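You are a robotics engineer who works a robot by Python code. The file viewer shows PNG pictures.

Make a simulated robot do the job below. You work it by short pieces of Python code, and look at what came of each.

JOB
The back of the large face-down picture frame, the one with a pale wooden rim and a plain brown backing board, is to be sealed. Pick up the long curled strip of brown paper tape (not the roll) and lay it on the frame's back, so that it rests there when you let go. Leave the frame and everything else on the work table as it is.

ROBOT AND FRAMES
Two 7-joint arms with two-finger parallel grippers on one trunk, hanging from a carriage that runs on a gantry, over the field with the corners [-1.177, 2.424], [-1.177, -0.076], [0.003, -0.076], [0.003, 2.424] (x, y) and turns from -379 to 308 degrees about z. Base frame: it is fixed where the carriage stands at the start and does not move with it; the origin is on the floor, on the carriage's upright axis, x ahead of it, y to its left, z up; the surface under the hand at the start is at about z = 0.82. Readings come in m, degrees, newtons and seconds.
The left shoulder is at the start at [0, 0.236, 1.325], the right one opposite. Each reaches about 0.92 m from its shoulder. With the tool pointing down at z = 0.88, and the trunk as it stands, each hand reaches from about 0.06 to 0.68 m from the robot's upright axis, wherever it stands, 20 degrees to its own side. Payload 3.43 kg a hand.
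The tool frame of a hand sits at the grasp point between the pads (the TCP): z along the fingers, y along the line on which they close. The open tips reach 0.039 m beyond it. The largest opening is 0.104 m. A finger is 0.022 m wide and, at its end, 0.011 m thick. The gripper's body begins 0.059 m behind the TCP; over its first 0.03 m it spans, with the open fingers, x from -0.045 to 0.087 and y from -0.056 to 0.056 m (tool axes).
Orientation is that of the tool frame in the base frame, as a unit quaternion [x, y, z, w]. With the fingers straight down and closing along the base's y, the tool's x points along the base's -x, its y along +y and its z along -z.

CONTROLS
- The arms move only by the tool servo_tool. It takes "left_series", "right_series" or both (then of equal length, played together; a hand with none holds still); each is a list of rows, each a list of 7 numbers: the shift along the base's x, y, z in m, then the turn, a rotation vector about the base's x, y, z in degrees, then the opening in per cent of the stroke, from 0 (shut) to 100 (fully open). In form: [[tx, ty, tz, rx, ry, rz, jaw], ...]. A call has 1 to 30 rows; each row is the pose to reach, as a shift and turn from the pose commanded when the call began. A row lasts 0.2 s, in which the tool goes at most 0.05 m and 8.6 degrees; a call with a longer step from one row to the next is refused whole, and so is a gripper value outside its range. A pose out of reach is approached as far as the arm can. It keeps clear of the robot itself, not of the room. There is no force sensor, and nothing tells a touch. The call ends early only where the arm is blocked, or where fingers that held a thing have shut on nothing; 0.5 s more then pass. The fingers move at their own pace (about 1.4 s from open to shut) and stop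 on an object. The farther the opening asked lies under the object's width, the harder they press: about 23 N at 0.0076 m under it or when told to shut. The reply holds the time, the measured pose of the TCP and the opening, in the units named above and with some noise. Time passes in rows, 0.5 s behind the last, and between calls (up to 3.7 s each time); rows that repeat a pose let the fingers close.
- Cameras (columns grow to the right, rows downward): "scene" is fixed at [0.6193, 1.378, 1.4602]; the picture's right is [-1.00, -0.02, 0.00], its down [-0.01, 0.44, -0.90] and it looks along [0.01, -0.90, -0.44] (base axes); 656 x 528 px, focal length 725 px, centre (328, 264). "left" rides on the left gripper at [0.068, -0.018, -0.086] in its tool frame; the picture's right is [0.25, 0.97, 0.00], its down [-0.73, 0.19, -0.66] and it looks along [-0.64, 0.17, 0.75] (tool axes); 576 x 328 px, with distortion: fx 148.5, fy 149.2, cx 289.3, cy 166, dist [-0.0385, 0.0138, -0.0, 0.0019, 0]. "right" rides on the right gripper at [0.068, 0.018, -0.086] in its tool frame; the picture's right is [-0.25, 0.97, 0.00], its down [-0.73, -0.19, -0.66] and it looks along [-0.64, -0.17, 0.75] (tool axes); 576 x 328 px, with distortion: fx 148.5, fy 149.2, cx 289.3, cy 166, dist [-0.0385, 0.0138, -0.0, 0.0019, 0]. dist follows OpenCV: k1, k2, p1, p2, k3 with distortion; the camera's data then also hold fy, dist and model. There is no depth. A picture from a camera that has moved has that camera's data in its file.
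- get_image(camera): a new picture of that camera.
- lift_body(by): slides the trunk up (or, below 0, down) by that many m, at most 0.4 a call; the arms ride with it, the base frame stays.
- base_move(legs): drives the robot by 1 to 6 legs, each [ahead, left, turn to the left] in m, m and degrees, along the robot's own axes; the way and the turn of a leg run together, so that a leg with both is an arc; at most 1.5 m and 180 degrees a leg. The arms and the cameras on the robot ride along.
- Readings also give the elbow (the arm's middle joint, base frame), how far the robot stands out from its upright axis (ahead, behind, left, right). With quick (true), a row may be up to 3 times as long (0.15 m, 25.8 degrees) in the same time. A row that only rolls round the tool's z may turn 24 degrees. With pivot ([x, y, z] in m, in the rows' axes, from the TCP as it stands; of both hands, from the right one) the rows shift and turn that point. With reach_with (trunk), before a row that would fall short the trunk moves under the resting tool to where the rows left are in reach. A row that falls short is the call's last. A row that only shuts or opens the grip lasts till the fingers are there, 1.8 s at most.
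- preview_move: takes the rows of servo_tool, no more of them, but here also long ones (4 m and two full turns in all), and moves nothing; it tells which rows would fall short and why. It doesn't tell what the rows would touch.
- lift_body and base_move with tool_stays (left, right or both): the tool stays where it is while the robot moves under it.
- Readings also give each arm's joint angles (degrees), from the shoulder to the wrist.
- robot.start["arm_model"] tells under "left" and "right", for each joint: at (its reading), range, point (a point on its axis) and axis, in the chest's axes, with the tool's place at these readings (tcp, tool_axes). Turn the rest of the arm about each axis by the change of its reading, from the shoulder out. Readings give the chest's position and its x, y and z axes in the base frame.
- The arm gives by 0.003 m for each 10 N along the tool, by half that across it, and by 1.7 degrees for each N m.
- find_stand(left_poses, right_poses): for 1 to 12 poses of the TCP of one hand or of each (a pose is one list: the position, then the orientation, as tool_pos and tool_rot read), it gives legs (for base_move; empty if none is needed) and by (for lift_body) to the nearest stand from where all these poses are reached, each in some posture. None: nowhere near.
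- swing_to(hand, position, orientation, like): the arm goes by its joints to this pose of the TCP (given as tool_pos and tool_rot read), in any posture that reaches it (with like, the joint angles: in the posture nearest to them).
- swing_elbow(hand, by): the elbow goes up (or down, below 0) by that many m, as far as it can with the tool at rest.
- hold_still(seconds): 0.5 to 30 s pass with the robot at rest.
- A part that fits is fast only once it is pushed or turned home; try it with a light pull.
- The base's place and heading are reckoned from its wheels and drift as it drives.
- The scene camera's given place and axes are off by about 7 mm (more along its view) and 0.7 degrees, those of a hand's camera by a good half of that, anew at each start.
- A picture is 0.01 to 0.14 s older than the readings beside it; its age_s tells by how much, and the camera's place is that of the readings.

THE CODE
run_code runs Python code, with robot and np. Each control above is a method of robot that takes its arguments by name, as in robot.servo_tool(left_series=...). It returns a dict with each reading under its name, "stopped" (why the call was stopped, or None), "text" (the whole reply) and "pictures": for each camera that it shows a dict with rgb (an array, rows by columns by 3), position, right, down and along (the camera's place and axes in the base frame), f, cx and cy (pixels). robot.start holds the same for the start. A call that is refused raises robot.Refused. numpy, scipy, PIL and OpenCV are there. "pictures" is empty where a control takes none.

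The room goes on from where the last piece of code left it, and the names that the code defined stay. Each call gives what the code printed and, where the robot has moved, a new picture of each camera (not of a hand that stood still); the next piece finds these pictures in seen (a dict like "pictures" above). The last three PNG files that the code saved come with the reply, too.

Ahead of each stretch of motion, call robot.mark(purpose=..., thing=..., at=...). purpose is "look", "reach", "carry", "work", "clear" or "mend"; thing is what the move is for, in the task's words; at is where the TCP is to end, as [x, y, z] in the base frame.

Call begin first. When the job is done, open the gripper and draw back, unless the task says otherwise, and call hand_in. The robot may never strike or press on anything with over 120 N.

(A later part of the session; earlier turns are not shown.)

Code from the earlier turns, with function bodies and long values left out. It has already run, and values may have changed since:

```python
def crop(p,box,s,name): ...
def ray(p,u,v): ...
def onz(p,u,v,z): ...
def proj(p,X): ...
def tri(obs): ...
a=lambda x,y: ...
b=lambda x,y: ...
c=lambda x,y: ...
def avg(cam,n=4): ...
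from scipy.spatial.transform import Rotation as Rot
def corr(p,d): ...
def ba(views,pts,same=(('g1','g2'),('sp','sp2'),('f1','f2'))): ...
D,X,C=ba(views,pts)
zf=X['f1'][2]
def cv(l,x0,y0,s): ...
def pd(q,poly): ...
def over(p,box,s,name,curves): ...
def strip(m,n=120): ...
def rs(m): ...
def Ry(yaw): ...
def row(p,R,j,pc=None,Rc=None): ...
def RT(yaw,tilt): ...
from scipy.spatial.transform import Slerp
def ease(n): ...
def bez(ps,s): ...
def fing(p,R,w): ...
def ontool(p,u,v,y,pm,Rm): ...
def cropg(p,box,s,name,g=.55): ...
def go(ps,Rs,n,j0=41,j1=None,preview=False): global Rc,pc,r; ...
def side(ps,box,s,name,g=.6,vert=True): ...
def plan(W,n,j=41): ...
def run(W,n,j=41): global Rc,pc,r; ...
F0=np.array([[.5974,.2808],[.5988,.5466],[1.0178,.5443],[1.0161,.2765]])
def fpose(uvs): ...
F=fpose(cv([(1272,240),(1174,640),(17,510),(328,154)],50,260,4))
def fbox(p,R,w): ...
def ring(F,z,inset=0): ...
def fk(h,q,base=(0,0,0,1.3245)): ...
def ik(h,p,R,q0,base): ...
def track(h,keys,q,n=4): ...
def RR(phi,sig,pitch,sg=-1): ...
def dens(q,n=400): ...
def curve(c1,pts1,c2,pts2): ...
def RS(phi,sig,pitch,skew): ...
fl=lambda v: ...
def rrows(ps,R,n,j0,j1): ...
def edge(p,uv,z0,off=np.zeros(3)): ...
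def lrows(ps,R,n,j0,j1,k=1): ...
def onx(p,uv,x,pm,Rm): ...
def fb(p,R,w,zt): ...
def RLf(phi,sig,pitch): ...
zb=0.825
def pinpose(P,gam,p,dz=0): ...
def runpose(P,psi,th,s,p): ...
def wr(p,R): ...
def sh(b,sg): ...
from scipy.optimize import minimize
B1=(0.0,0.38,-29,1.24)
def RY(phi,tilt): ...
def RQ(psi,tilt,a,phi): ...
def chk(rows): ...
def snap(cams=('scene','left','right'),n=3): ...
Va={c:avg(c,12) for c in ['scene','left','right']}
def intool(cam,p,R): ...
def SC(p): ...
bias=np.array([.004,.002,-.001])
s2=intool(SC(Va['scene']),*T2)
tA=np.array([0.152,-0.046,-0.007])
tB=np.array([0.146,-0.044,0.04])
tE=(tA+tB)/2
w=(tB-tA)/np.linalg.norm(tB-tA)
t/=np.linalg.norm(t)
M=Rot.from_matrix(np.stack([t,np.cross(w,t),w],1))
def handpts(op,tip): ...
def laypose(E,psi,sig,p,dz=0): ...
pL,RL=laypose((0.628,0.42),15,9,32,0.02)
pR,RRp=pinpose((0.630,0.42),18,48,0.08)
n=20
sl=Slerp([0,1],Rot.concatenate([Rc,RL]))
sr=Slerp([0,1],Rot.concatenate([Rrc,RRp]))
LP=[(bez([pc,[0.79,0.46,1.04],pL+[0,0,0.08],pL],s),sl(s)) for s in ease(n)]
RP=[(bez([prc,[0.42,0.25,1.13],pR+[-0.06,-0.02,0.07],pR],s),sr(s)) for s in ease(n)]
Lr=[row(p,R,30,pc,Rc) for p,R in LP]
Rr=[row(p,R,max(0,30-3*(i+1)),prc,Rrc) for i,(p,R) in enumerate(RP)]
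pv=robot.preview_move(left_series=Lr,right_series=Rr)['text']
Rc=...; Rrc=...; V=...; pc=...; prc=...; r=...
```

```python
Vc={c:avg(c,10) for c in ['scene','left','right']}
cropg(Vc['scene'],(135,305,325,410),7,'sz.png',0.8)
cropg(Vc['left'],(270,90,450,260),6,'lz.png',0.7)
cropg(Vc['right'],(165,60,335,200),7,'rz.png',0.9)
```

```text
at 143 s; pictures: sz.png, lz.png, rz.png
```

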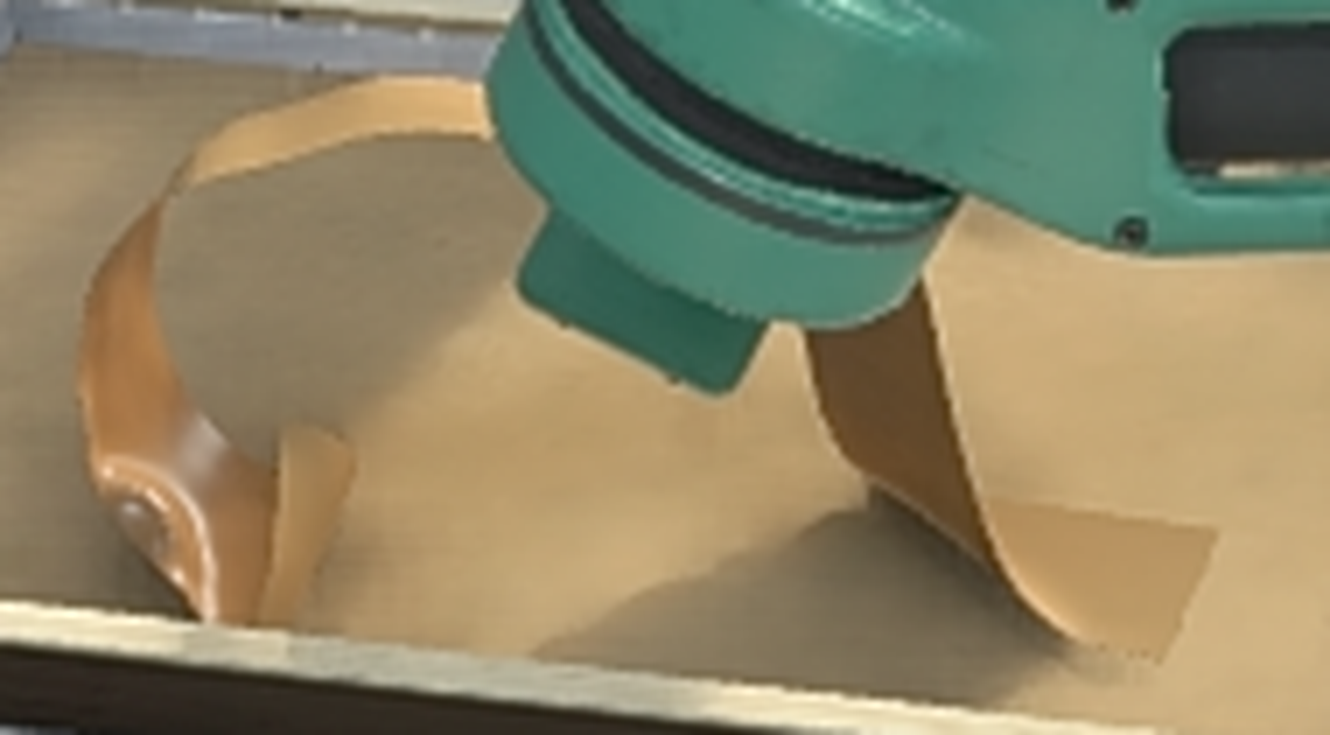

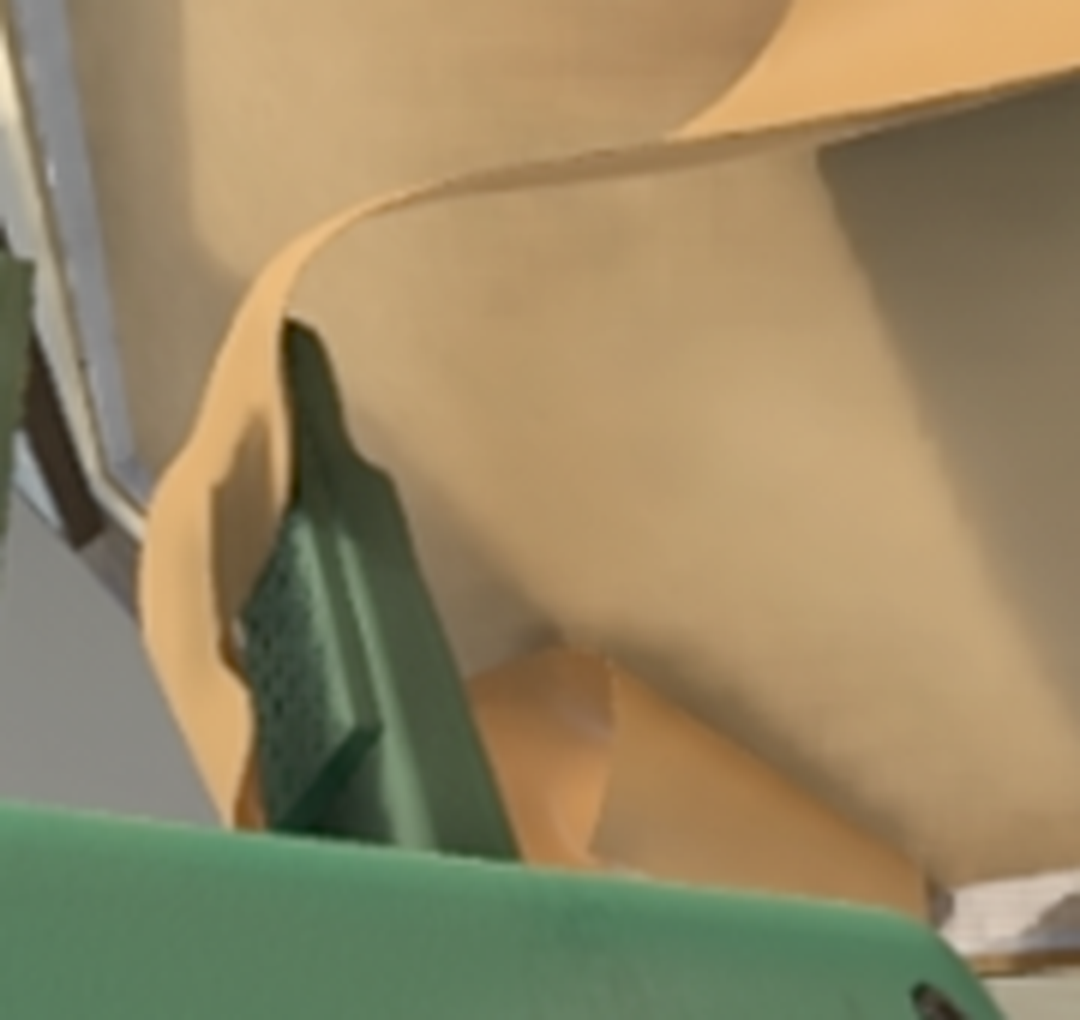

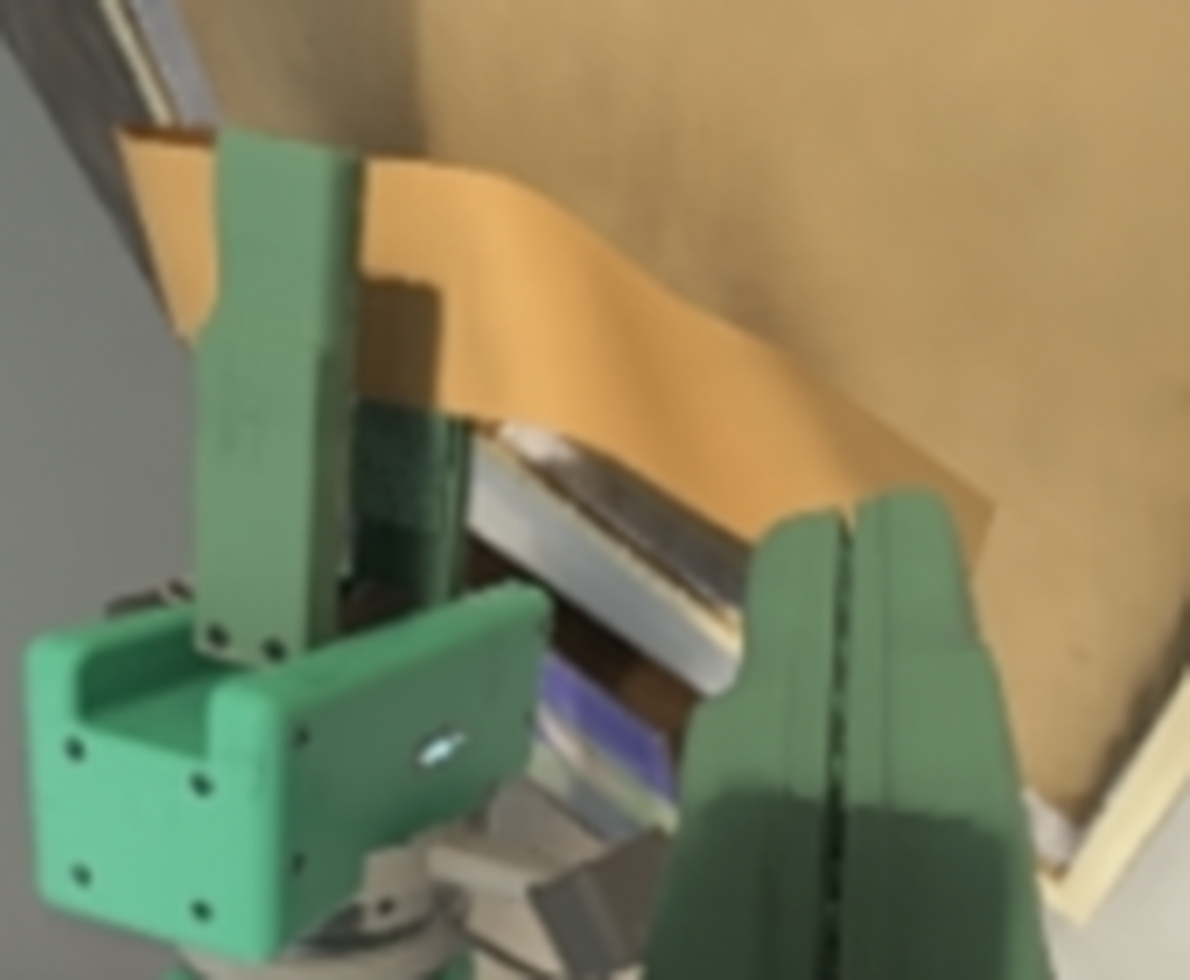

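```python
S_=SC(Vc['scene']); R_=corr(Vc['right'],D[1]); L_=corr(Vc['left'],D[2])
a=cv([(1217,528),(1163,662),(985,497),(1075,640),(868,482)],135,305,7)-.5
for u in a: print('scene on board',onz(S_,*u,zb))
b=cv([(997,503),(790,350)],165,60,7)-.5
for u in b: print('right on board',onz(R_,*u,zb))
print(tri([(S_,*a[0]),(R_,*b[0])]))
h=cv([(610,655),(925,875)],270,90,6)-.5; hs=cv([(280,428),(355,460),(262,622)],135,305,7)-.5
print('hook',tri([(S_,*hs[0]),(L_,*h[0])]), onz(L_,*h[1],0.835), onz(S_,*hs[2],0.845))
print('frame corner near-left',onz(R_,*(cv([(1078,922)],165,60,7)[0]-.5),zf),F[1])
over(S_,(40,280,380,440),4,'sz.png',[ring(F,zf),ring(F0,zf)])
print(pc+Rc.apply([0,0.016,0.01]))
```

```text
scene on board [0.677 0.485 0.825]
scene on board [0.685 0.532 0.825]
scene on board [0.728 0.475 0.825]
scene on board [0.704 0.525 0.825]
scene on board [0.753 0.47  0.825]
right on board [0.674 0.487 0.825]
right on board [0.735 0.473 0.825]
(array([0.675, 0.487, 0.826]), [np.float64(0.0017580452655766934), np.float64(0.0017580452655769677)])
hook (array([0.875, 0.481, 0.835]), [np.float64(0.008207144169891501), np.float64(0.00820714416989144)]) [0.855 0.539 0.835] [0.865 0.551 0.845]
frame corner near-left [0.623 0.599 0.842] [0.623 0.598]
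[0.785 0.443 0.884]
at 143 s; pictures: sz.png
```

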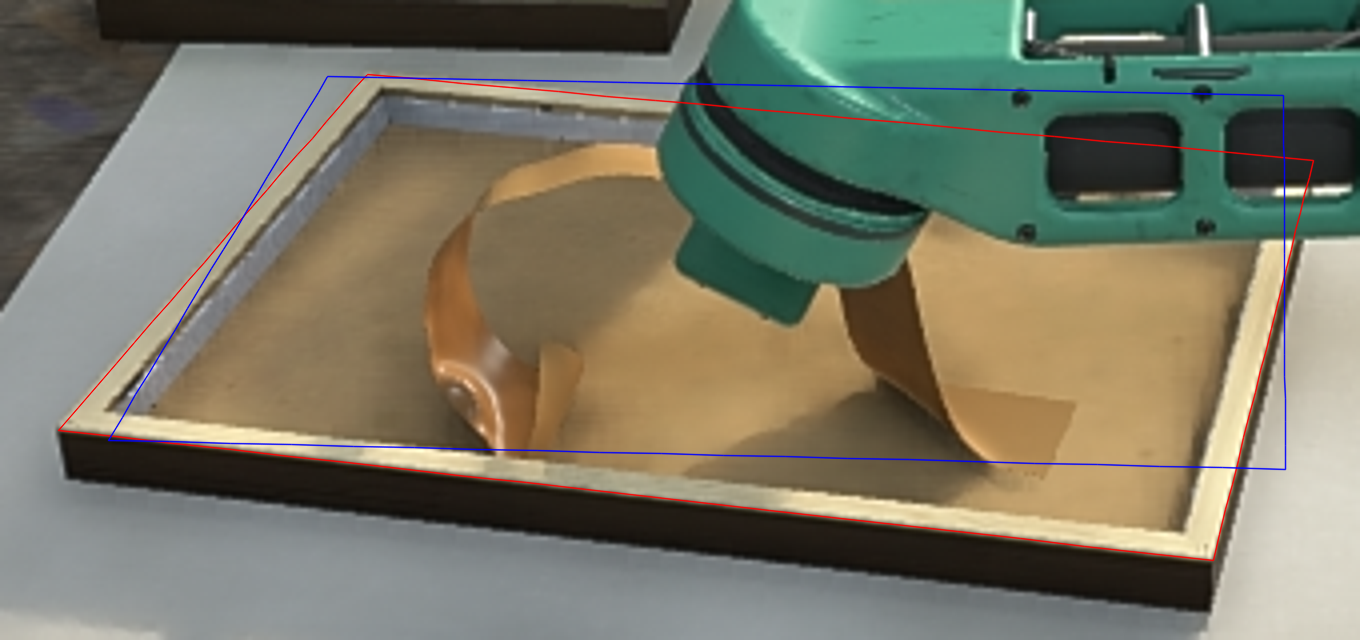

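```python
from scipy.spatial import cKDTree
def boxpts(x,y,z,d=0.009):
    g=[np.linspace(a,b,max(2,int(abs(b-a)/d)+2)) for a,b in (x,y,z)]
    G=np.stack(np.meshgrid(*g,indexing='ij'),-1); m=np.ones(G.shape[:3],bool); m[1:-1,1:-1,1:-1]=False; return G[m]
def hand(h,op):
    s=-1 if h=='left' else 1; tip=0.022+op*0.25
    cyl=np.array([[rr*np.cos(a),rr*np.sin(a),z] for z,rr in zip(np.linspace(-.11,-.25,12),np.linspace(.033,.05,12)) for a in np.linspace(0,6.28,14)])
    return np.vstack([boxpts((-.012,.012),(op/2,op/2+.015),(-.059,tip)),boxpts((-.012,.012),(-op/2-.015,-op/2),(-.059,tip)),boxpts((-.02,.02),(-.056,.056),(-.115,-.059)),
      boxpts((.055,.09),(s*.002,s*.034),(-.115,-.075)),boxpts((.02,.07),(-.01,.01),(-.135,-.11)),boxpts((-.05,-.02),(-.02,.02),(-.125,-.075)),cyl])
HL,HR=hand('left',.0317),hand('right',0)
def gap(Lp,Rp): return cKDTree(Rp[1].apply(HR)+Rp[0]).query(Lp[1].apply(HL)+Lp[0])[0].min()
P=(0.700,0.496); P3=np.array([*P,zb])
def lpose(c,psi,tilt,p,dl):
    R=RR(180+psi,tilt,p,1)*Rot.from_euler('z',dl,degrees=True); return np.array(c)-R.apply([0,0.016,0.01]),R
print('now',gap((pc,Rc),(prc,Rrc)),gap((pc,Rc),pinpose(P,25,48)))
for gam in [20,35]:
  Rp=pinpose(P,gam,48)
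  for args in [((0.81,0.47,0.88),0,10,60,35),((0.81,0.47,0.88),10,10,45,35),((0.81,0.47,0.88),0,15,70,45),((0.81,0.47,0.88),0,15,90,45),((0.81,0.47,0.88),10,5,35,35)]:
    La=lpose(*args); u=np.array([np.cos(np.radians(58))*np.cos(.26),-np.cos(np.radians(58))*np.sin(.26),np.sin(np.radians(58))]); Le=lpose(P3+0.41*u,0,52,65,35)
    out=[]
    for free in [0,1]:
        def f(v):
            b=(0.0,v[0] if free else 0.38,v[1],v[2])
            return max([np.linalg.norm(wr(*x)-sh(b,1)) for x in [La,Le,(pc,Rc)]]+[np.linalg.norm(wr(*Rp)-sh(b,-1))])
        s=minimize(f,[0.45,-20,1.12],method='Nelder-Mead'); out+= [s.x,round(s.fun,3)]
    print(gam,args,'gap',gap(La,Rp).round(3),'wr',wr(*La),wr(*Le),out)
```

```text
now 0.06190885435290449 0.0011249795869339569
20 ((0.81, 0.47, 0.88), 0, 10, 60, 35) gap 0.012 wr [0.766 0.571 1.076] [0.74  0.523 1.294] [array([  0.465, -16.849,   1.115]), np.float64(0.7), array([  0.503, -24.79 ,   1.135]), np.float64(0.688)]
20 ((0.81, 0.47, 0.88), 10, 10, 45, 35) gap 0.011 wr [0.746 0.611 1.044] [0.74  0.523 1.294] [array([  0.461, -15.807,   1.133]), np.float64(0.699), array([  0.503, -24.789,   1.135]), np.float64(0.688)]
20 ((0.81, 0.47, 0.88), 0, 15, 70, 45) gap 0.014 wr [0.743 0.536 1.085] [0.74  0.523 1.294] [array([  0.461, -15.807,   1.133]), np.float64(0.699), array([  0.503, -24.789,   1.135]), np.float64(0.688)]
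20 ((0.81, 0.47, 0.88), 0, 15, 90, 45) gap 0.004 wr [0.741 0.459 1.094] [0.74  0.523 1.294] [array([  0.461, -15.807,   1.133]), np.float64(0.699), array([  0.498, -25.428,   1.119]), np.float64(0.688)]
20 ((0.81, 0.47, 0.88), 10, 5, 35, 35) gap 0.021 wr [0.758 0.64  1.018] [0.74  0.523 1.294] [array([  0.463, -16.545,   1.12 ]), np.float64(0.699), array([  0.503, -24.789,   1.135]), np.float64(0.688)]
35 ((0.81, 0.47, 0.88), 0, 10, 60, 35) gap 0.017 wr [0.766 0.571 1.076] [0.74  0.523 1.294] [array([  0.512, -16.449,   1.115]), np.float64(0.701), array([  0.481, -21.811,   1.138]), np.float64(0.693)]
35 ((0.81, 0.47, 0.88), 10, 10, 45, 35) gap 0.016 wr [0.746 0.611 1.044] [0.74  0.523 1.294] [array([  0.515, -15.233,   1.136]), np.float64(0.701), array([  0.481, -21.779,   1.138]), np.float64(0.693)]
35 ((0.81, 0.47, 0.88), 0, 15, 70, 45) gap 0.02 wr [0.743 0.536 1.085] [0.74  0.523 1.294] [array([  0.515, -15.233,   1.136]), np.float64(0.701), array([  0.481, -21.779,   1.138]), np.float64(0.693)]
35 ((0.81, 0.47, 0.88), 0, 15, 90, 45) gap 0.005 wr [0.741 0.459 1.094] [0.74  0.523 1.294] [array([  0.521, -15.233,   1.136]), np.float64(0.701), array([  0.477, -22.326,   1.124]), np.float64(0.693)]
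35 ((0.81, 0.47, 0.88), 10, 5, 35, 35) gap 0.026 wr [0.758 0.64  1.018] [0.74  0.523 1.294] [array([  0.514, -16.143,   1.12 ]), np.float64(0.701), array([  0.481, -21.779,   1.138]), np.float64(0.693)]
at 143 s; pictures: none, as the robot has not moved
```

```python
E0=np.array([0.676,0.507,0.825])
for (p,R) in LP[8:]: 
    e=R.inv().apply(E0-p); print(p,e,np.linalg.norm(e-[0,.016,.005]).round(3))
print('roll near face',onz(C['S'],369.7,274.2,0.85),onz(C['S'],369.7,288.5,0.821))
prc=prc+[0,-0.0005,-0.001]
ex=np.array([.9907,-.1357]); ey=np.array([.1357,.9907]); ci=F[0]-bias[:2]+0.016*(ex+ey)
Ph=ci+0.045*ex+0.026*ey; print(Ph)
Rh=pinpose(Ph,-2,50,-0.002); Rh2=pinpose((0.652,0.305),-2,50,0.004)
for x in (Rh,Rh2):
    W=x[1].apply(HR)+x[0]; print('reach',np.linalg.norm(wr(*x)-sh(B1,-1)).round(3),'min y',W[W[:,1].argmin()],'low body',W[HR[:,2]<-.058][W[HR[:,2]<-.058][:,2].argmin()])
W=Rh[1].apply(HR)+Rh[0]; uv=np.stack([(W[:,:2]-ci)@ex,(W[:,:2]-ci)@ey],1); m=(uv.min(1)<0.003)&(uv.min(1)>-0.02); print('lowest over rim',W[m][:,2].min())
cB=np.array([0.735,0.47,1.0]); pB=cB-Rc.apply([0,0.016,0.01])
for s in np.linspace(0,1,6):
    p=bez([pc,pc+[-0.035,0.025,0.03],pB],s); print(p,gap((p,Rc),Rh).round(3),gap((p,Rc),(prc,Rrc)).round(3))
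```

```text
[0.787 0.456 1.011] [ 0.169 -0.054  0.133] 0.224
[0.785 0.453 1.   ] [ 0.176 -0.03   0.116] 0.213
[0.783 0.45  0.989] [ 0.179 -0.008  0.097] 0.202
[0.781 0.448 0.976] [0.177 0.011 0.076] 0.191
[0.78  0.446 0.963] [0.173 0.026 0.054] 0.18
[0.778 0.444 0.949] [0.166 0.037 0.034] 0.169
[0.778 0.443 0.937] [0.157 0.044 0.016] 0.16
[0.777 0.442 0.925] [0.149 0.047 0.001] 0.152
[0.777 0.442 0.915] [ 0.142  0.049 -0.012] 0.146
[0.777 0.442 0.908] [ 0.136  0.048 -0.021] 0.142
[0.777 0.442 0.903] [ 0.132  0.048 -0.026] 0.139
[0.777 0.442 0.901] [ 0.131  0.048 -0.028] 0.139
roll near face [0.58  0.183 0.85 ] [0.58  0.185 0.821]
[0.648 0.366]
reach 0.689 min y [0.589 0.278 0.903] low body [0.562 0.389 0.856]
reach 0.675 min y [0.593 0.217 0.909] low body [0.566 0.328 0.862]
lowest over rim 0.8700685294753636
[0.777 0.442 0.901] 0.097 0.062
[0.764 0.451 0.915] 0.1 0.07
[0.752 0.458 0.934] 0.091 0.082
[0.742 0.464 0.957] 0.089 0.08
[0.733 0.467 0.985] 0.096 0.082
[0.726 0.469 1.017] 0.111 0.082
at 143 s; pictures: none, as the robot has not moved
```

```python
def seg(p0_,R0_,ps,R1_,n,k=1):
    sl=Slerp([0,1],Rot.concatenate([R0_,R1_])); return [(bez([p0_]+list(ps),s),sl(min(1,k*s))) for s in ease(n)]
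def play(LP=None,RP=None,jl=30,jr=0,go=True):
    global pc,Rc,prc,Rrc,r
    kw={}; n=max(len(LP or []),len(RP or []))
    J=lambda j,i: j[min(i,len(j)-1)] if hasattr(j,'__len__') else j
    if LP: LP=LP+[LP[-1]]*(n-len(LP)); kw['left_series']=[row(p,R,J(jl,i),pc,Rc) for i,(p,R) in enumerate(LP)]; chk(kw['left_series'])
    if RP: RP=RP+[RP[-1]]*(n-len(RP)); kw['right_series']=[row(p,R,J(jr,i),prc,Rrc) for i,(p,R) in enumerate(RP)]; chk(kw['right_series'])
    print('min gap',min(gap(LP[i] if LP else (pc,Rc),RP[i] if RP else (prc,Rrc)) for i in range(n)).round(3))
    pv=robot.preview_move(**kw)['text']; print(pv)
    if go and 'every row is in reach' in pv:
        r=robot.servo_tool(**kw); print('stopped:',r['stopped']); print('\n'.join(l for l in r['text'].split('\n') if not l.startswith(('chest axes','stands','trunk','left joints allow','right joints allow'))))
        if LP: pc,Rc=LP[-1]
        if RP: prc,Rrc=RP[-1]
        dev()
def dev(rr=None):
    rr=rr or r
    for h,p,R in(('left',pc,Rc),('right',prc,Rrc)): print(h,'meas-cmd mm',((np.array(rr[h+'_tool_pos'])-p)*1000).round(1),'deg',(Rot.from_quat(rr[h+'_tool_rot'])*R.inv()).as_rotvec(degrees=True).round(2))
RP=seg(prc,Rrc,[Rh[0]+[0,0,0.05],Rh[0]+[0,0,0.015],Rh[0]],Rh[1],9,1.3)
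LP=[(pc,Rc)]*8+seg(pc,Rc,[pc+[-0.035,0.025,0.03],pB],Rc,13)
robot.mark(purpose='mend',thing='strip of brown paper tape (peel its tail, which stuck out of reach)',at=fl(pB))
play(LP,RP); V=snap()
```

```text
max step 0.0155 0.0
max step 0.019 4.34
min gap 0.067
every row is in reach
stopped: stopped in row 9 (right hand): the arm was blocked; the commanded pose is now the measured one
t: 145.3
left_tool_pos: [0.7771, 0.4435, 0.9021]
left_tool_rot: [0.155, 0.869, -0.435, 0.176]
left_grip_width: 0.0317
left_joint angles: [31.4, 34.6, 29.0, 25.0, 85.8, -98.1, 1.8]
left_elbow: [0.3665, 0.5999, 1.0662]
right_tool_pos: [0.6442, 0.366, 0.853]
right_tool_rot: [-0.653, 0.675, -0.246, 0.24]
right_grip_width: 0.0029
right_joint angles: [-46.3, 50.5, 0.6, 37.3, 0.0, -59.6, -48.5]
right_elbow: [0.1485, 0.2582, 1.0639]
robot x, y, heading: [0.0002, 0.3814, -28.8]
chest position: [-0.0009, 0.379, 1.2397]
stopped in row 9 (right hand): the arm was blocked; the commanded pose is now the measured one
left meas-cmd mm [  50.6  -25.5 -114.7] deg [0.3  0.11 0.11]
right meas-cmd mm [ 2.  -0.2  6.1] deg [ 0.15 -0.2   0.16]
at 146 s; pictures: scene, right, s.png, l.png, r.png
```

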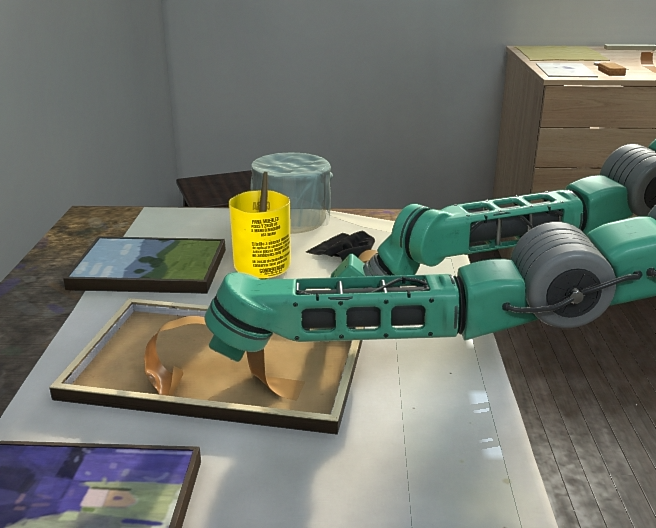

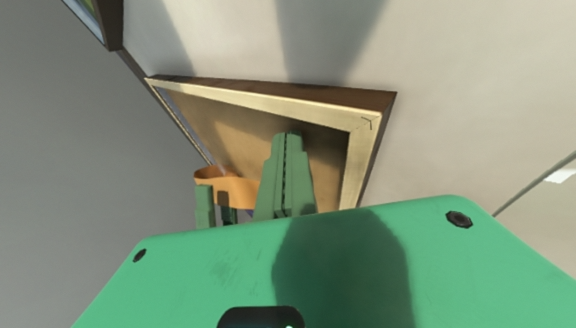

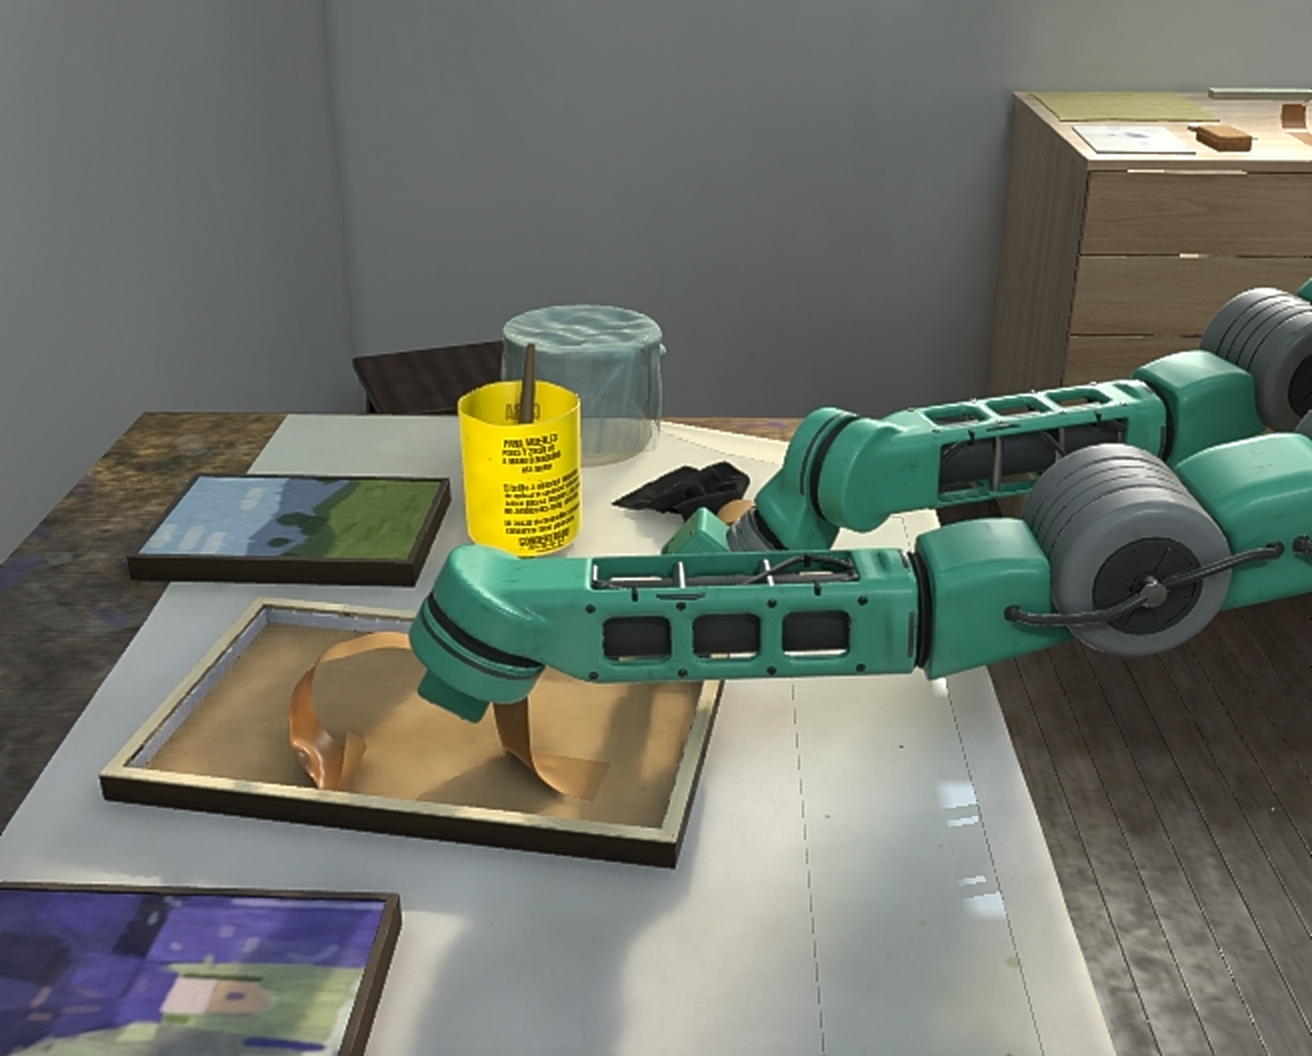

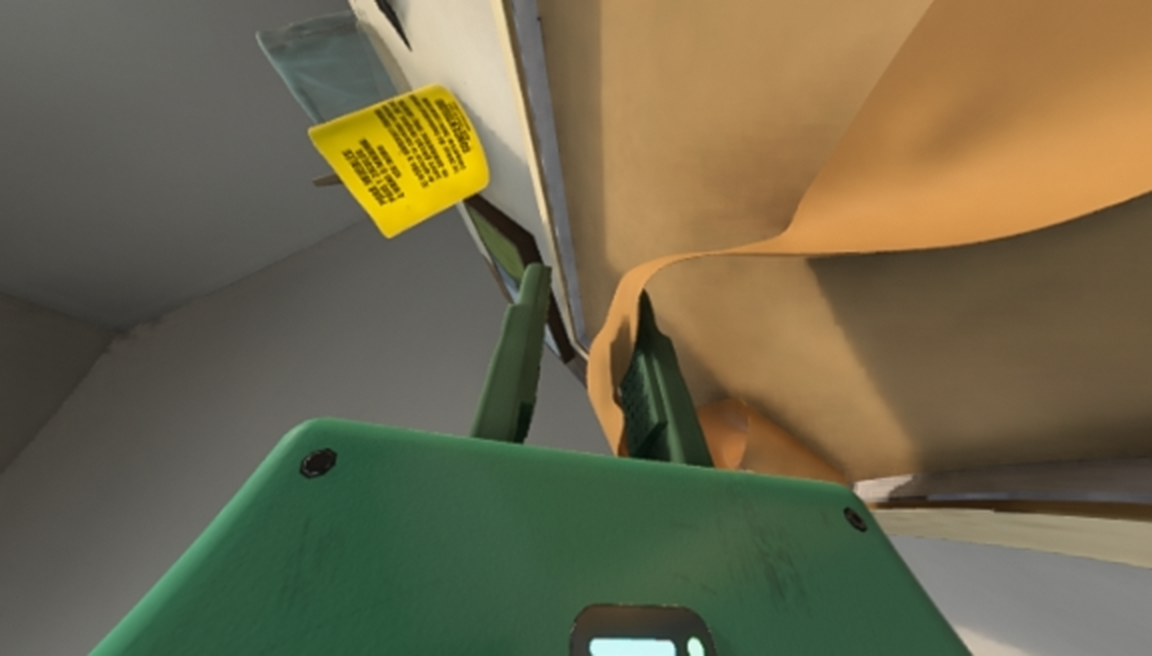

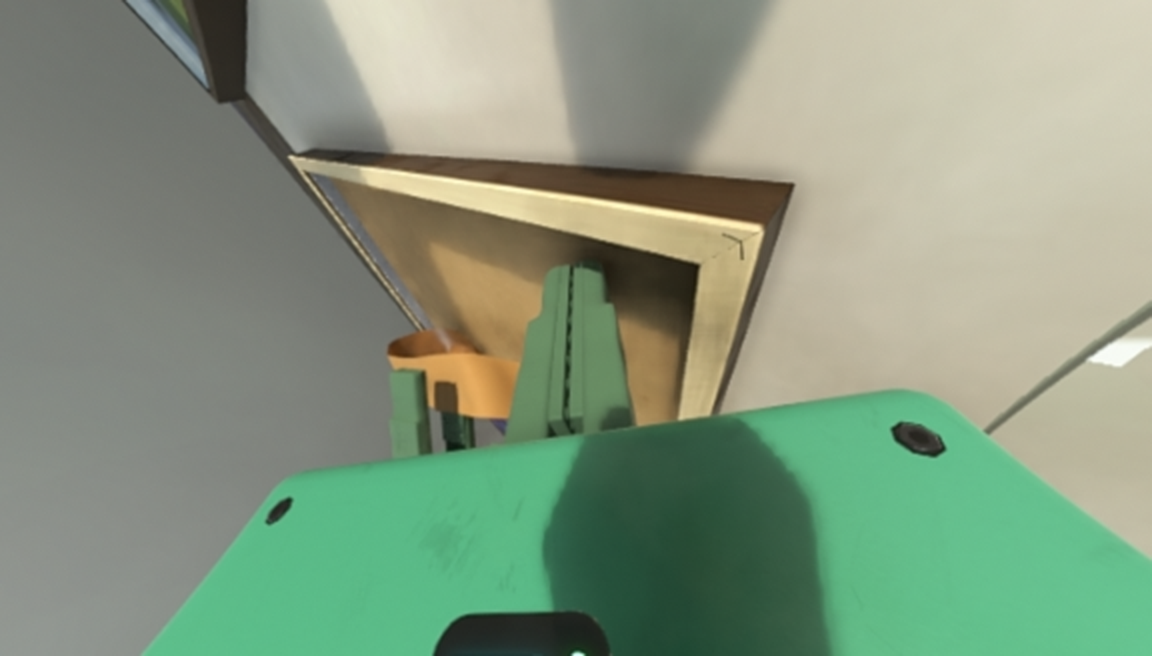

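```python
pc,Rc=pL,RL
prc=np.array(r['right_tool_pos']); Rrc=Rot.from_quat(r['right_tool_rot'])
def onplane(cam,u,v,ax,val):
    o,d=ray(cam,u,v); return o+d*(val-o[ax])/d[ax]
for uv in cv([(133,592),(188,612),(395,660),(437,678),(92,85),(762,285),(165,420),(515,510)],170,130,8)-.5:
    print(onplane(s2,*uv,0,0.011),onplane(s2,*uv,0,0.018))
Vd={c:avg(c,10) for c in ['scene','right']}
rt=intool(corr(Vd['right'],D[1]),prc,Rrc); rt0=intool(Vd['right'],prc,Rrc); print(rt['position'],rt0['position'],D[1])
cropg(Vd['right'],(240,80,410,225),7,'rz.png',0.7)
cropg(Vd['scene'],(40,280,380,440),4,'sz.png',0.9)
g=robot.get_image(camera='right'); print(g['text'])
```

```text
[0.011 0.026 0.027] [0.018 0.026 0.024]
[0.011 0.016 0.028] [0.018 0.016 0.024]
[ 0.011 -0.019  0.026] [ 0.018 -0.019  0.023]
[ 0.011 -0.027  0.027] [ 0.018 -0.026  0.024]
[ 0.011  0.054 -0.057] [ 0.018  0.054 -0.06 ]
[ 0.011 -0.058 -0.058] [ 0.018 -0.057 -0.06 ]
[ 0.011  0.028 -0.005] [ 0.018  0.028 -0.008]
[ 0.011 -0.031 -0.007] [ 0.018 -0.03  -0.01 ]
[ 0.065  0.02  -0.086] [ 0.068  0.02  -0.086] [ 0.002  0.002  0.002 -0.003 -0.001  0.003]
taken
at 146 s; pictures: rz.png, sz.png
```

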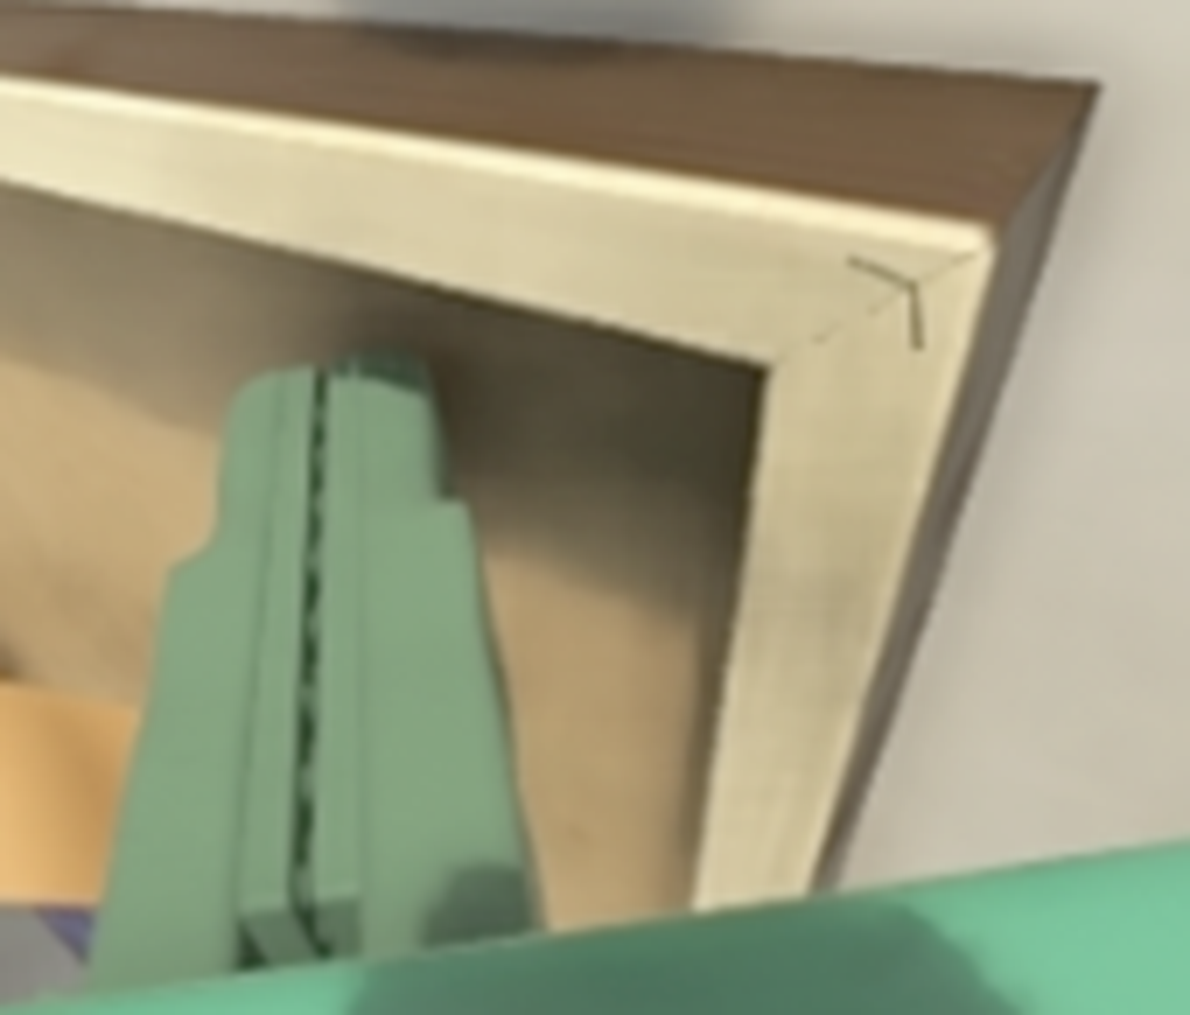

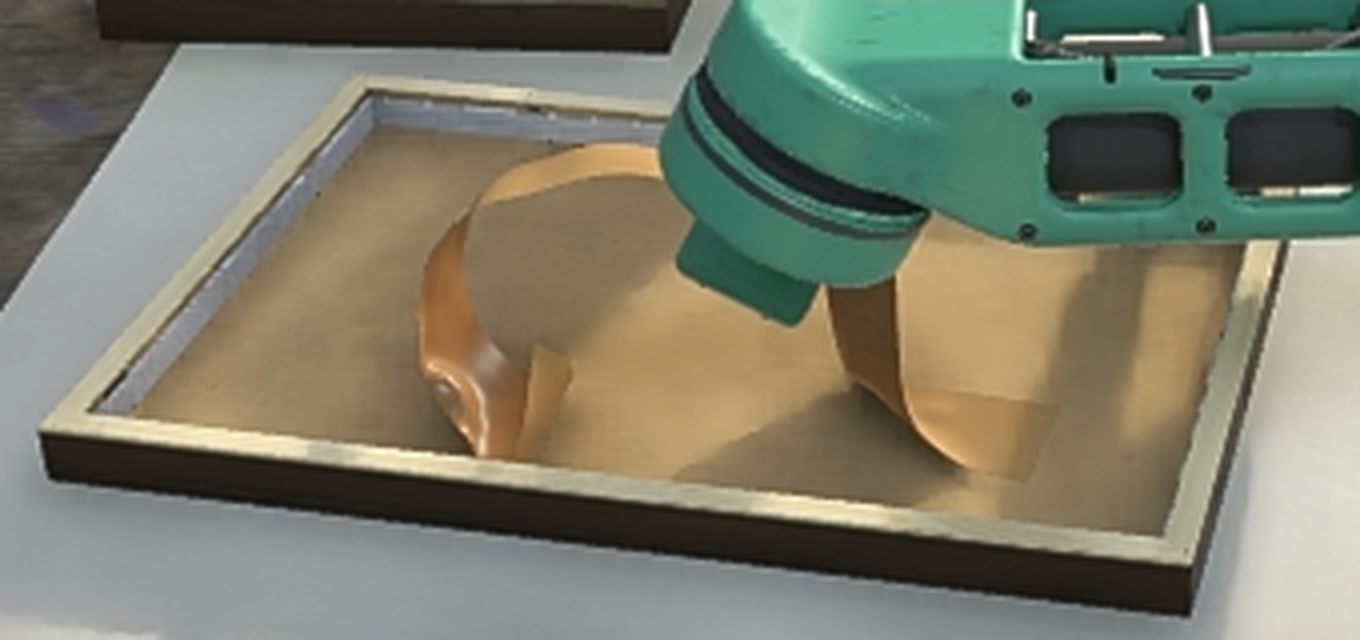

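```python
print(g.keys())
tips={'now':(Vd['right'],[(286.5,132.8)]),'hover':(Vc['right'],[cv([(848,508)],165,60,7)[0]-.5]),'30%':(Va['right'],[(266.5,134),(309,123)])}
nom=dict(position=np.array([0.068,0.018,-0.086]))
for k,(p,uvs) in tips.items():
    q=dict(rt0); q['position']=nom['position']
    print(k,[onplane(q,*uv,0,0.011) for uv in uvs])
side([Vc['right'],Vd['right']],(245,120,330,225),7,'rz.png',0.7,False)
print(Vd['right']['position'],seen['right']['position'],prc+Rrc.apply([0.068,0.018,-0.086]))
Rd=corr(Vd['right'],D[1]); c0=onz(Rd,*(cv([(1000,228)],240,80,7)[0]-.5),zf); print('near-right outer',c0,'inner',onz(Rd,*(cv([(770,367)],240,80,7)[0]-.5),zf),'bottom',onz(Rd,*(cv([(1102,85)],240,80,7)[0]-.5),0.8205))
for uv in cv([(1193,567),(38,431),(357,74)],40,280,4)-.5: print(onz(C['S'],*uv,zf))
print(F)
```

```text
dict_keys(['stopped', 'text', 'taken', 'pictures'])
now [array([0.011, 0.001, 0.023])]
hover [array([0.011, 0.   , 0.025])]
30% [array([ 0.011, -0.017,  0.03 ]), array([0.011, 0.02 , 0.031])]
[0.572 0.3   0.906] [0.572 0.3   0.906] [0.573 0.3   0.907]
near-right outer [0.586 0.334 0.842] inner [0.6   0.345 0.842] bottom [0.586 0.334 0.821]
[0.631 0.601 0.842]
[1.046 0.538 0.842]
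[1.005 0.273 0.842]
[[0.586 0.335]
 [0.623 0.598]
 [1.038 0.538]
 [0.999 0.274]]
at 146 s; pictures: rz.png
```

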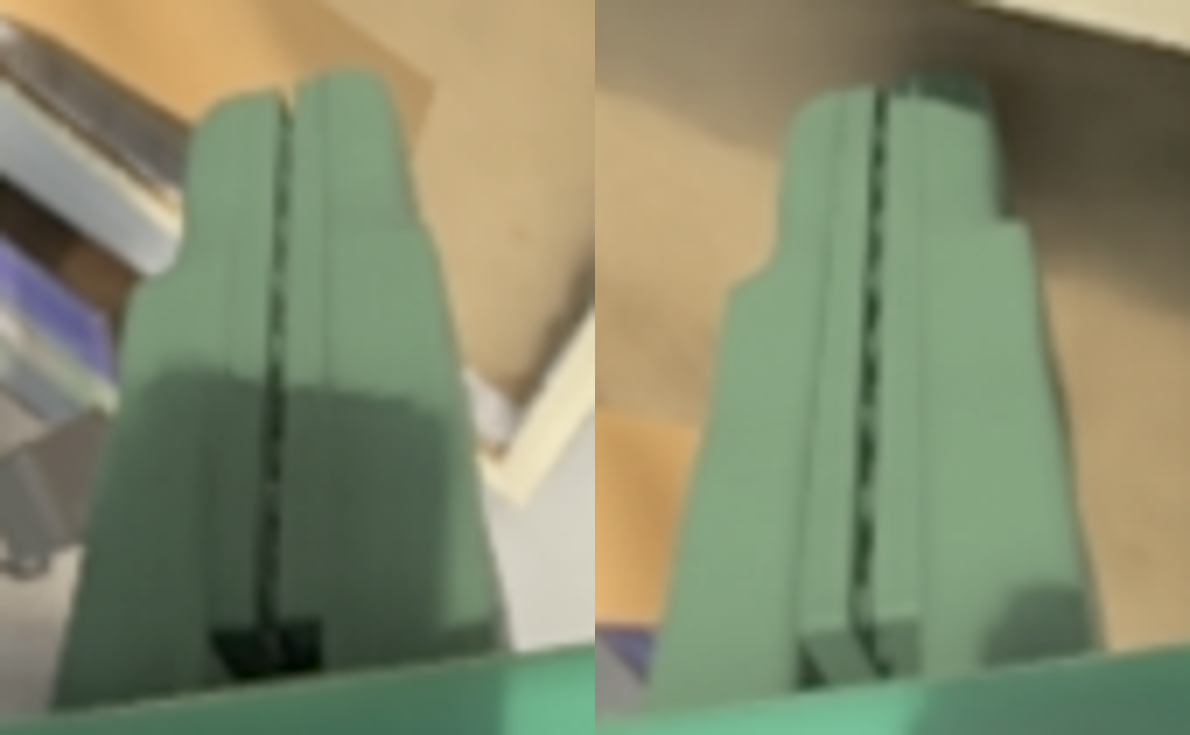

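```python
np.set_printoptions(precision=4,suppress=True,linewidth=160)
st=robot.start
def camT(p): return np.array(p['position']),Rot.from_matrix(np.stack([p['right'],p['down'],p['along']],1))
OFF={}
for h in ['left','right']:
    if h in st['pictures']:
        cp,cR=camT(st['pictures'][h]); tR=Rot.from_quat(st[h+'_tool_rot']); OFF[h]=(tR.inv().apply(cp-np.array(st[h+'_tool_pos'])),tR.inv()*cR); print(h,OFF[h][0],st[h+'_grip_width'])
def tcp_from_cam(h,p):
    cp,cR=camT(p); tR=cR*OFF[h][1].inv(); return cp-tR.apply(OFF[h][0]),tR
print('hover',tcp_from_cam('right',Vc['right'])[0],'read [0.6237, 0.4171, 0.9274]')
for i in range(4):
    p=robot.get_image(camera='right')['pictures']['right']; print('now',tcp_from_cam('right',p)[0],p.get('age_s'))
pv=robot.preview_move(right_series=[[0,0,0.001,0,0,0,0]]); print(pv.keys())
print(r['text'])
cropg(Vd['scene'],(45,290,165,410),9,'sz.png',0.8)
```

```text
left [ 0.0678 -0.018  -0.0865] 0.104
right [ 0.0674  0.0177 -0.0867] 0.1042
hover [0.6241 0.4172 0.9266] read [0.6237, 0.4171, 0.9274]
now [0.6431 0.3652 0.8507] 0.045
now [0.6431 0.3652 0.8507] 0.045
now [0.6431 0.3652 0.8507] 0.045
now [0.6431 0.3652 0.8507] 0.045
dict_keys(['stopped', 'text', 'every row is in reach', 'pictures'])
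t: 145.3
left_tool_pos: [0.7771, 0.4435, 0.9021]
left_tool_rot: [0.155, 0.869, -0.435, 0.176]
left_grip_width: 0.0317
left_joint angles: [31.4, 34.6, 29.0, 25.0, 85.8, -98.1, 1.8]
left_elbow: [0.3665, 0.5999, 1.0662]
right_tool_pos: [0.6442, 0.366, 0.853]
right_tool_rot: [-0.653, 0.675, -0.246, 0.24]
right_grip_width: 0.0029
right_joint angles: [-46.3, 50.5, 0.6, 37.3, 0.0, -59.6, -48.5]
right_elbow: [0.1485, 0.2582, 1.0639]
left joints allow a turn about the tool's z of: [180.0, -170.0]
right joints allow a turn about the tool's z of: [220.0, -120.0]
trunk travel left (down, up): [-0.253, 0.387]
robot x, y, heading: [0.0002, 0.3814, -28.8]
stands out: [0.678, 0.1, 0.624, 0.336]
chest position: [-0.0009, 0.379, 1.2397]
chest axes: [[0.8781, -0.4785, 0.0002], [0.4785, 0.8781, 0.0002], [-0.0002, -0.0001, 1.0]]
stopped in row 9 (right hand): the arm was blocked; the commanded pose is now the measured one
at 146 s; pictures: scene, sz.png
```

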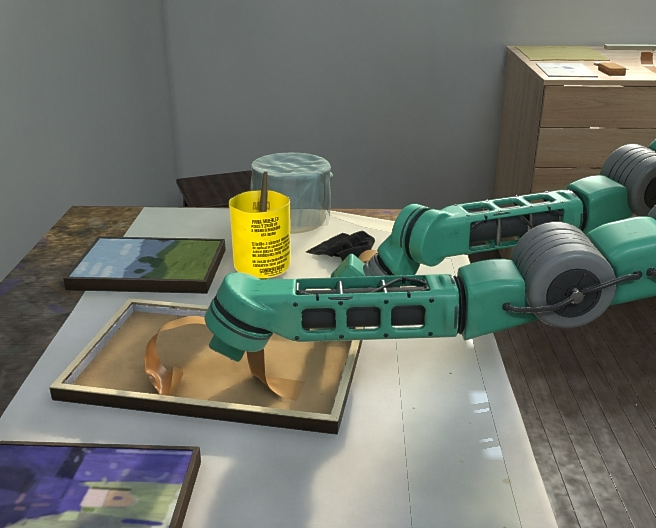

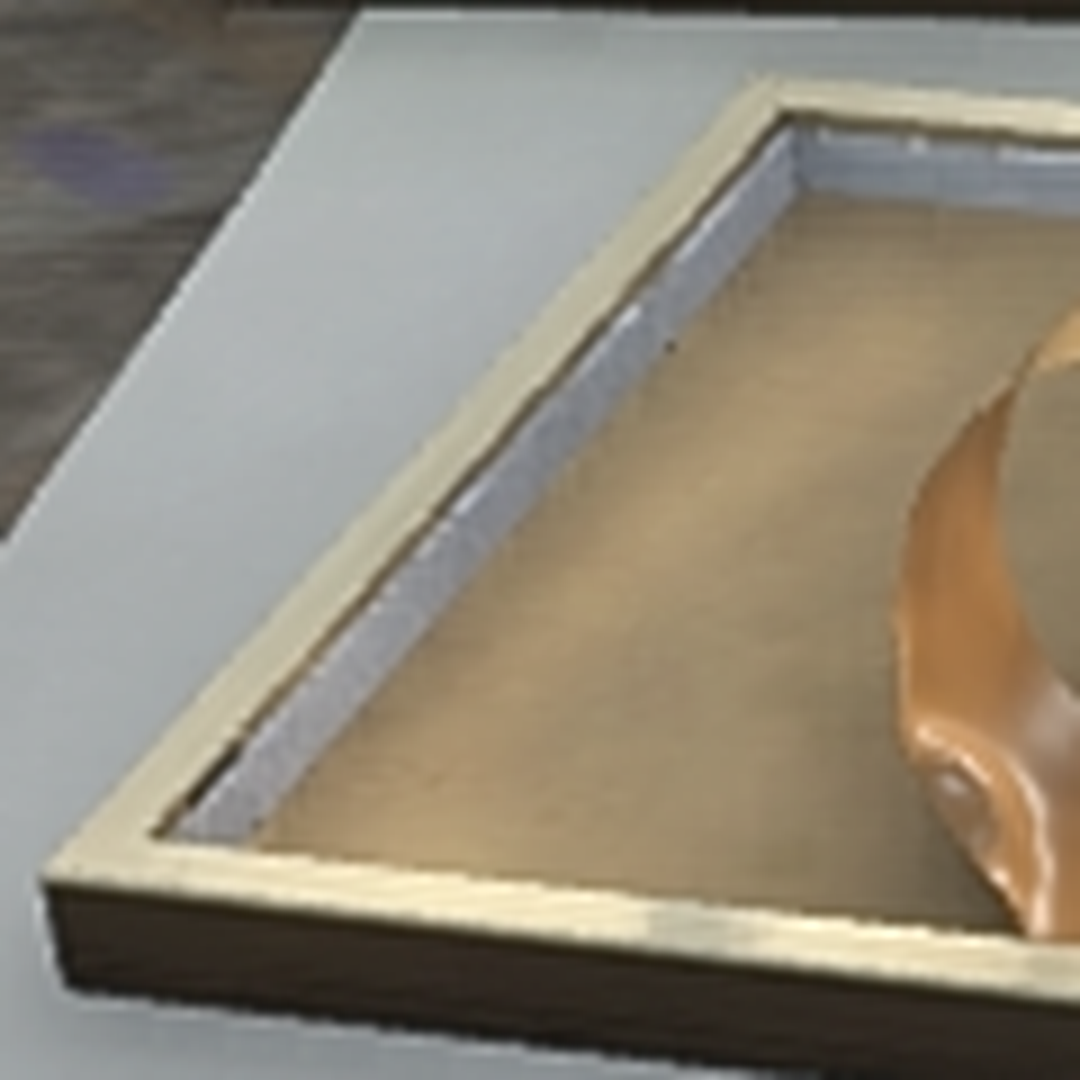

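```python
prc=np.array([0.6432,0.3654,0.8512]); Rrc=tcp_from_cam('right',Vd['right'])[1]
def play(LP=None,RP=None,jl=30,jr=0,go=True):
    global pc,Rc,prc,Rrc,r
    kw={}; n=max(len(LP or []),len(RP or []))
    J=lambda j,i: j[min(i,len(j)-1)] if hasattr(j,'__len__') else j
    if LP: LP=LP+[LP[-1]]*(n-len(LP)); kw['left_series']=[row(p,R,J(jl,i),pc,Rc) for i,(p,R) in enumerate(LP)]; chk(kw['left_series'])
    if RP: RP=RP+[RP[-1]]*(n-len(RP)); kw['right_series']=[row(p,R,J(jr,i),prc,Rrc) for i,(p,R) in enumerate(RP)]; chk(kw['right_series'])
    print('min gap',min(gap(LP[i] if LP else (pc,Rc),RP[i] if RP else (prc,Rrc)) for i in range(n)).round(3))
    pv=robot.preview_move(**kw)['text']; print(pv)
    if go and 'every row is in reach' in pv:
        r=robot.servo_tool(**kw); print('stopped:',r['stopped']); print('\n'.join(l for l in r['text'].split('\n') if not l.startswith(('chest axes','stands','trunk','left joints allow','right joints allow'))))
        if r['stopped']:
            pc=np.array(r['left_tool_pos']); Rc=Rot.from_quat(r['left_tool_rot']); prc=np.array(r['right_tool_pos']); Rrc=Rot.from_quat(r['right_tool_rot'])
        else:
            if LP: pc,Rc=LP[-1]
            if RP: prc,Rrc=RP[-1]
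            dev()
pB=pB+[0.005,0,0]
LP=seg(pc,Rc,[pc+[-0.033,0.025,0.03],pB],Rc,14)
robot.mark(purpose='mend',thing='strip of brown paper tape (peel its tail, which stuck out of reach)',at=fl(pB))
play(LP,None); V=snap()
```

```text
max step 0.0143 0.0
min gap 0.089
every row is in reach
stopped: None
t: 148.9
left_tool_pos: [0.7323, 0.4713, 1.0194]
left_tool_rot: [0.155, 0.869, -0.435, 0.176]
left_grip_width: 0.0317
left_joint angles: [34.3, 17.8, 52.5, 36.3, 94.2, -115.6, 23.5]
left_elbow: [0.3252, 0.6068, 1.0675]
right_tool_pos: [0.6438, 0.366, 0.8529]
right_tool_rot: [-0.653, 0.675, -0.246, 0.24]
right_grip_width: 0.0001
right_joint angles: [-46.4, 50.4, 0.6, 37.3, 0.1, -59.7, -48.5]
right_elbow: [0.1463, 0.2525, 1.0644]
robot x, y, heading: [0.0002, 0.3814, -28.8]
chest position: [-0.001, 0.3789, 1.2397]
left meas-cmd mm [0.8 2.3 2.6] deg [0.3  0.11 0.11]
right meas-cmd mm [0.6 0.6 1.7] deg [-0.01 -0.25 -0.02]
at 150 s; pictures: scene, left, s.png, l.png, r.png
```

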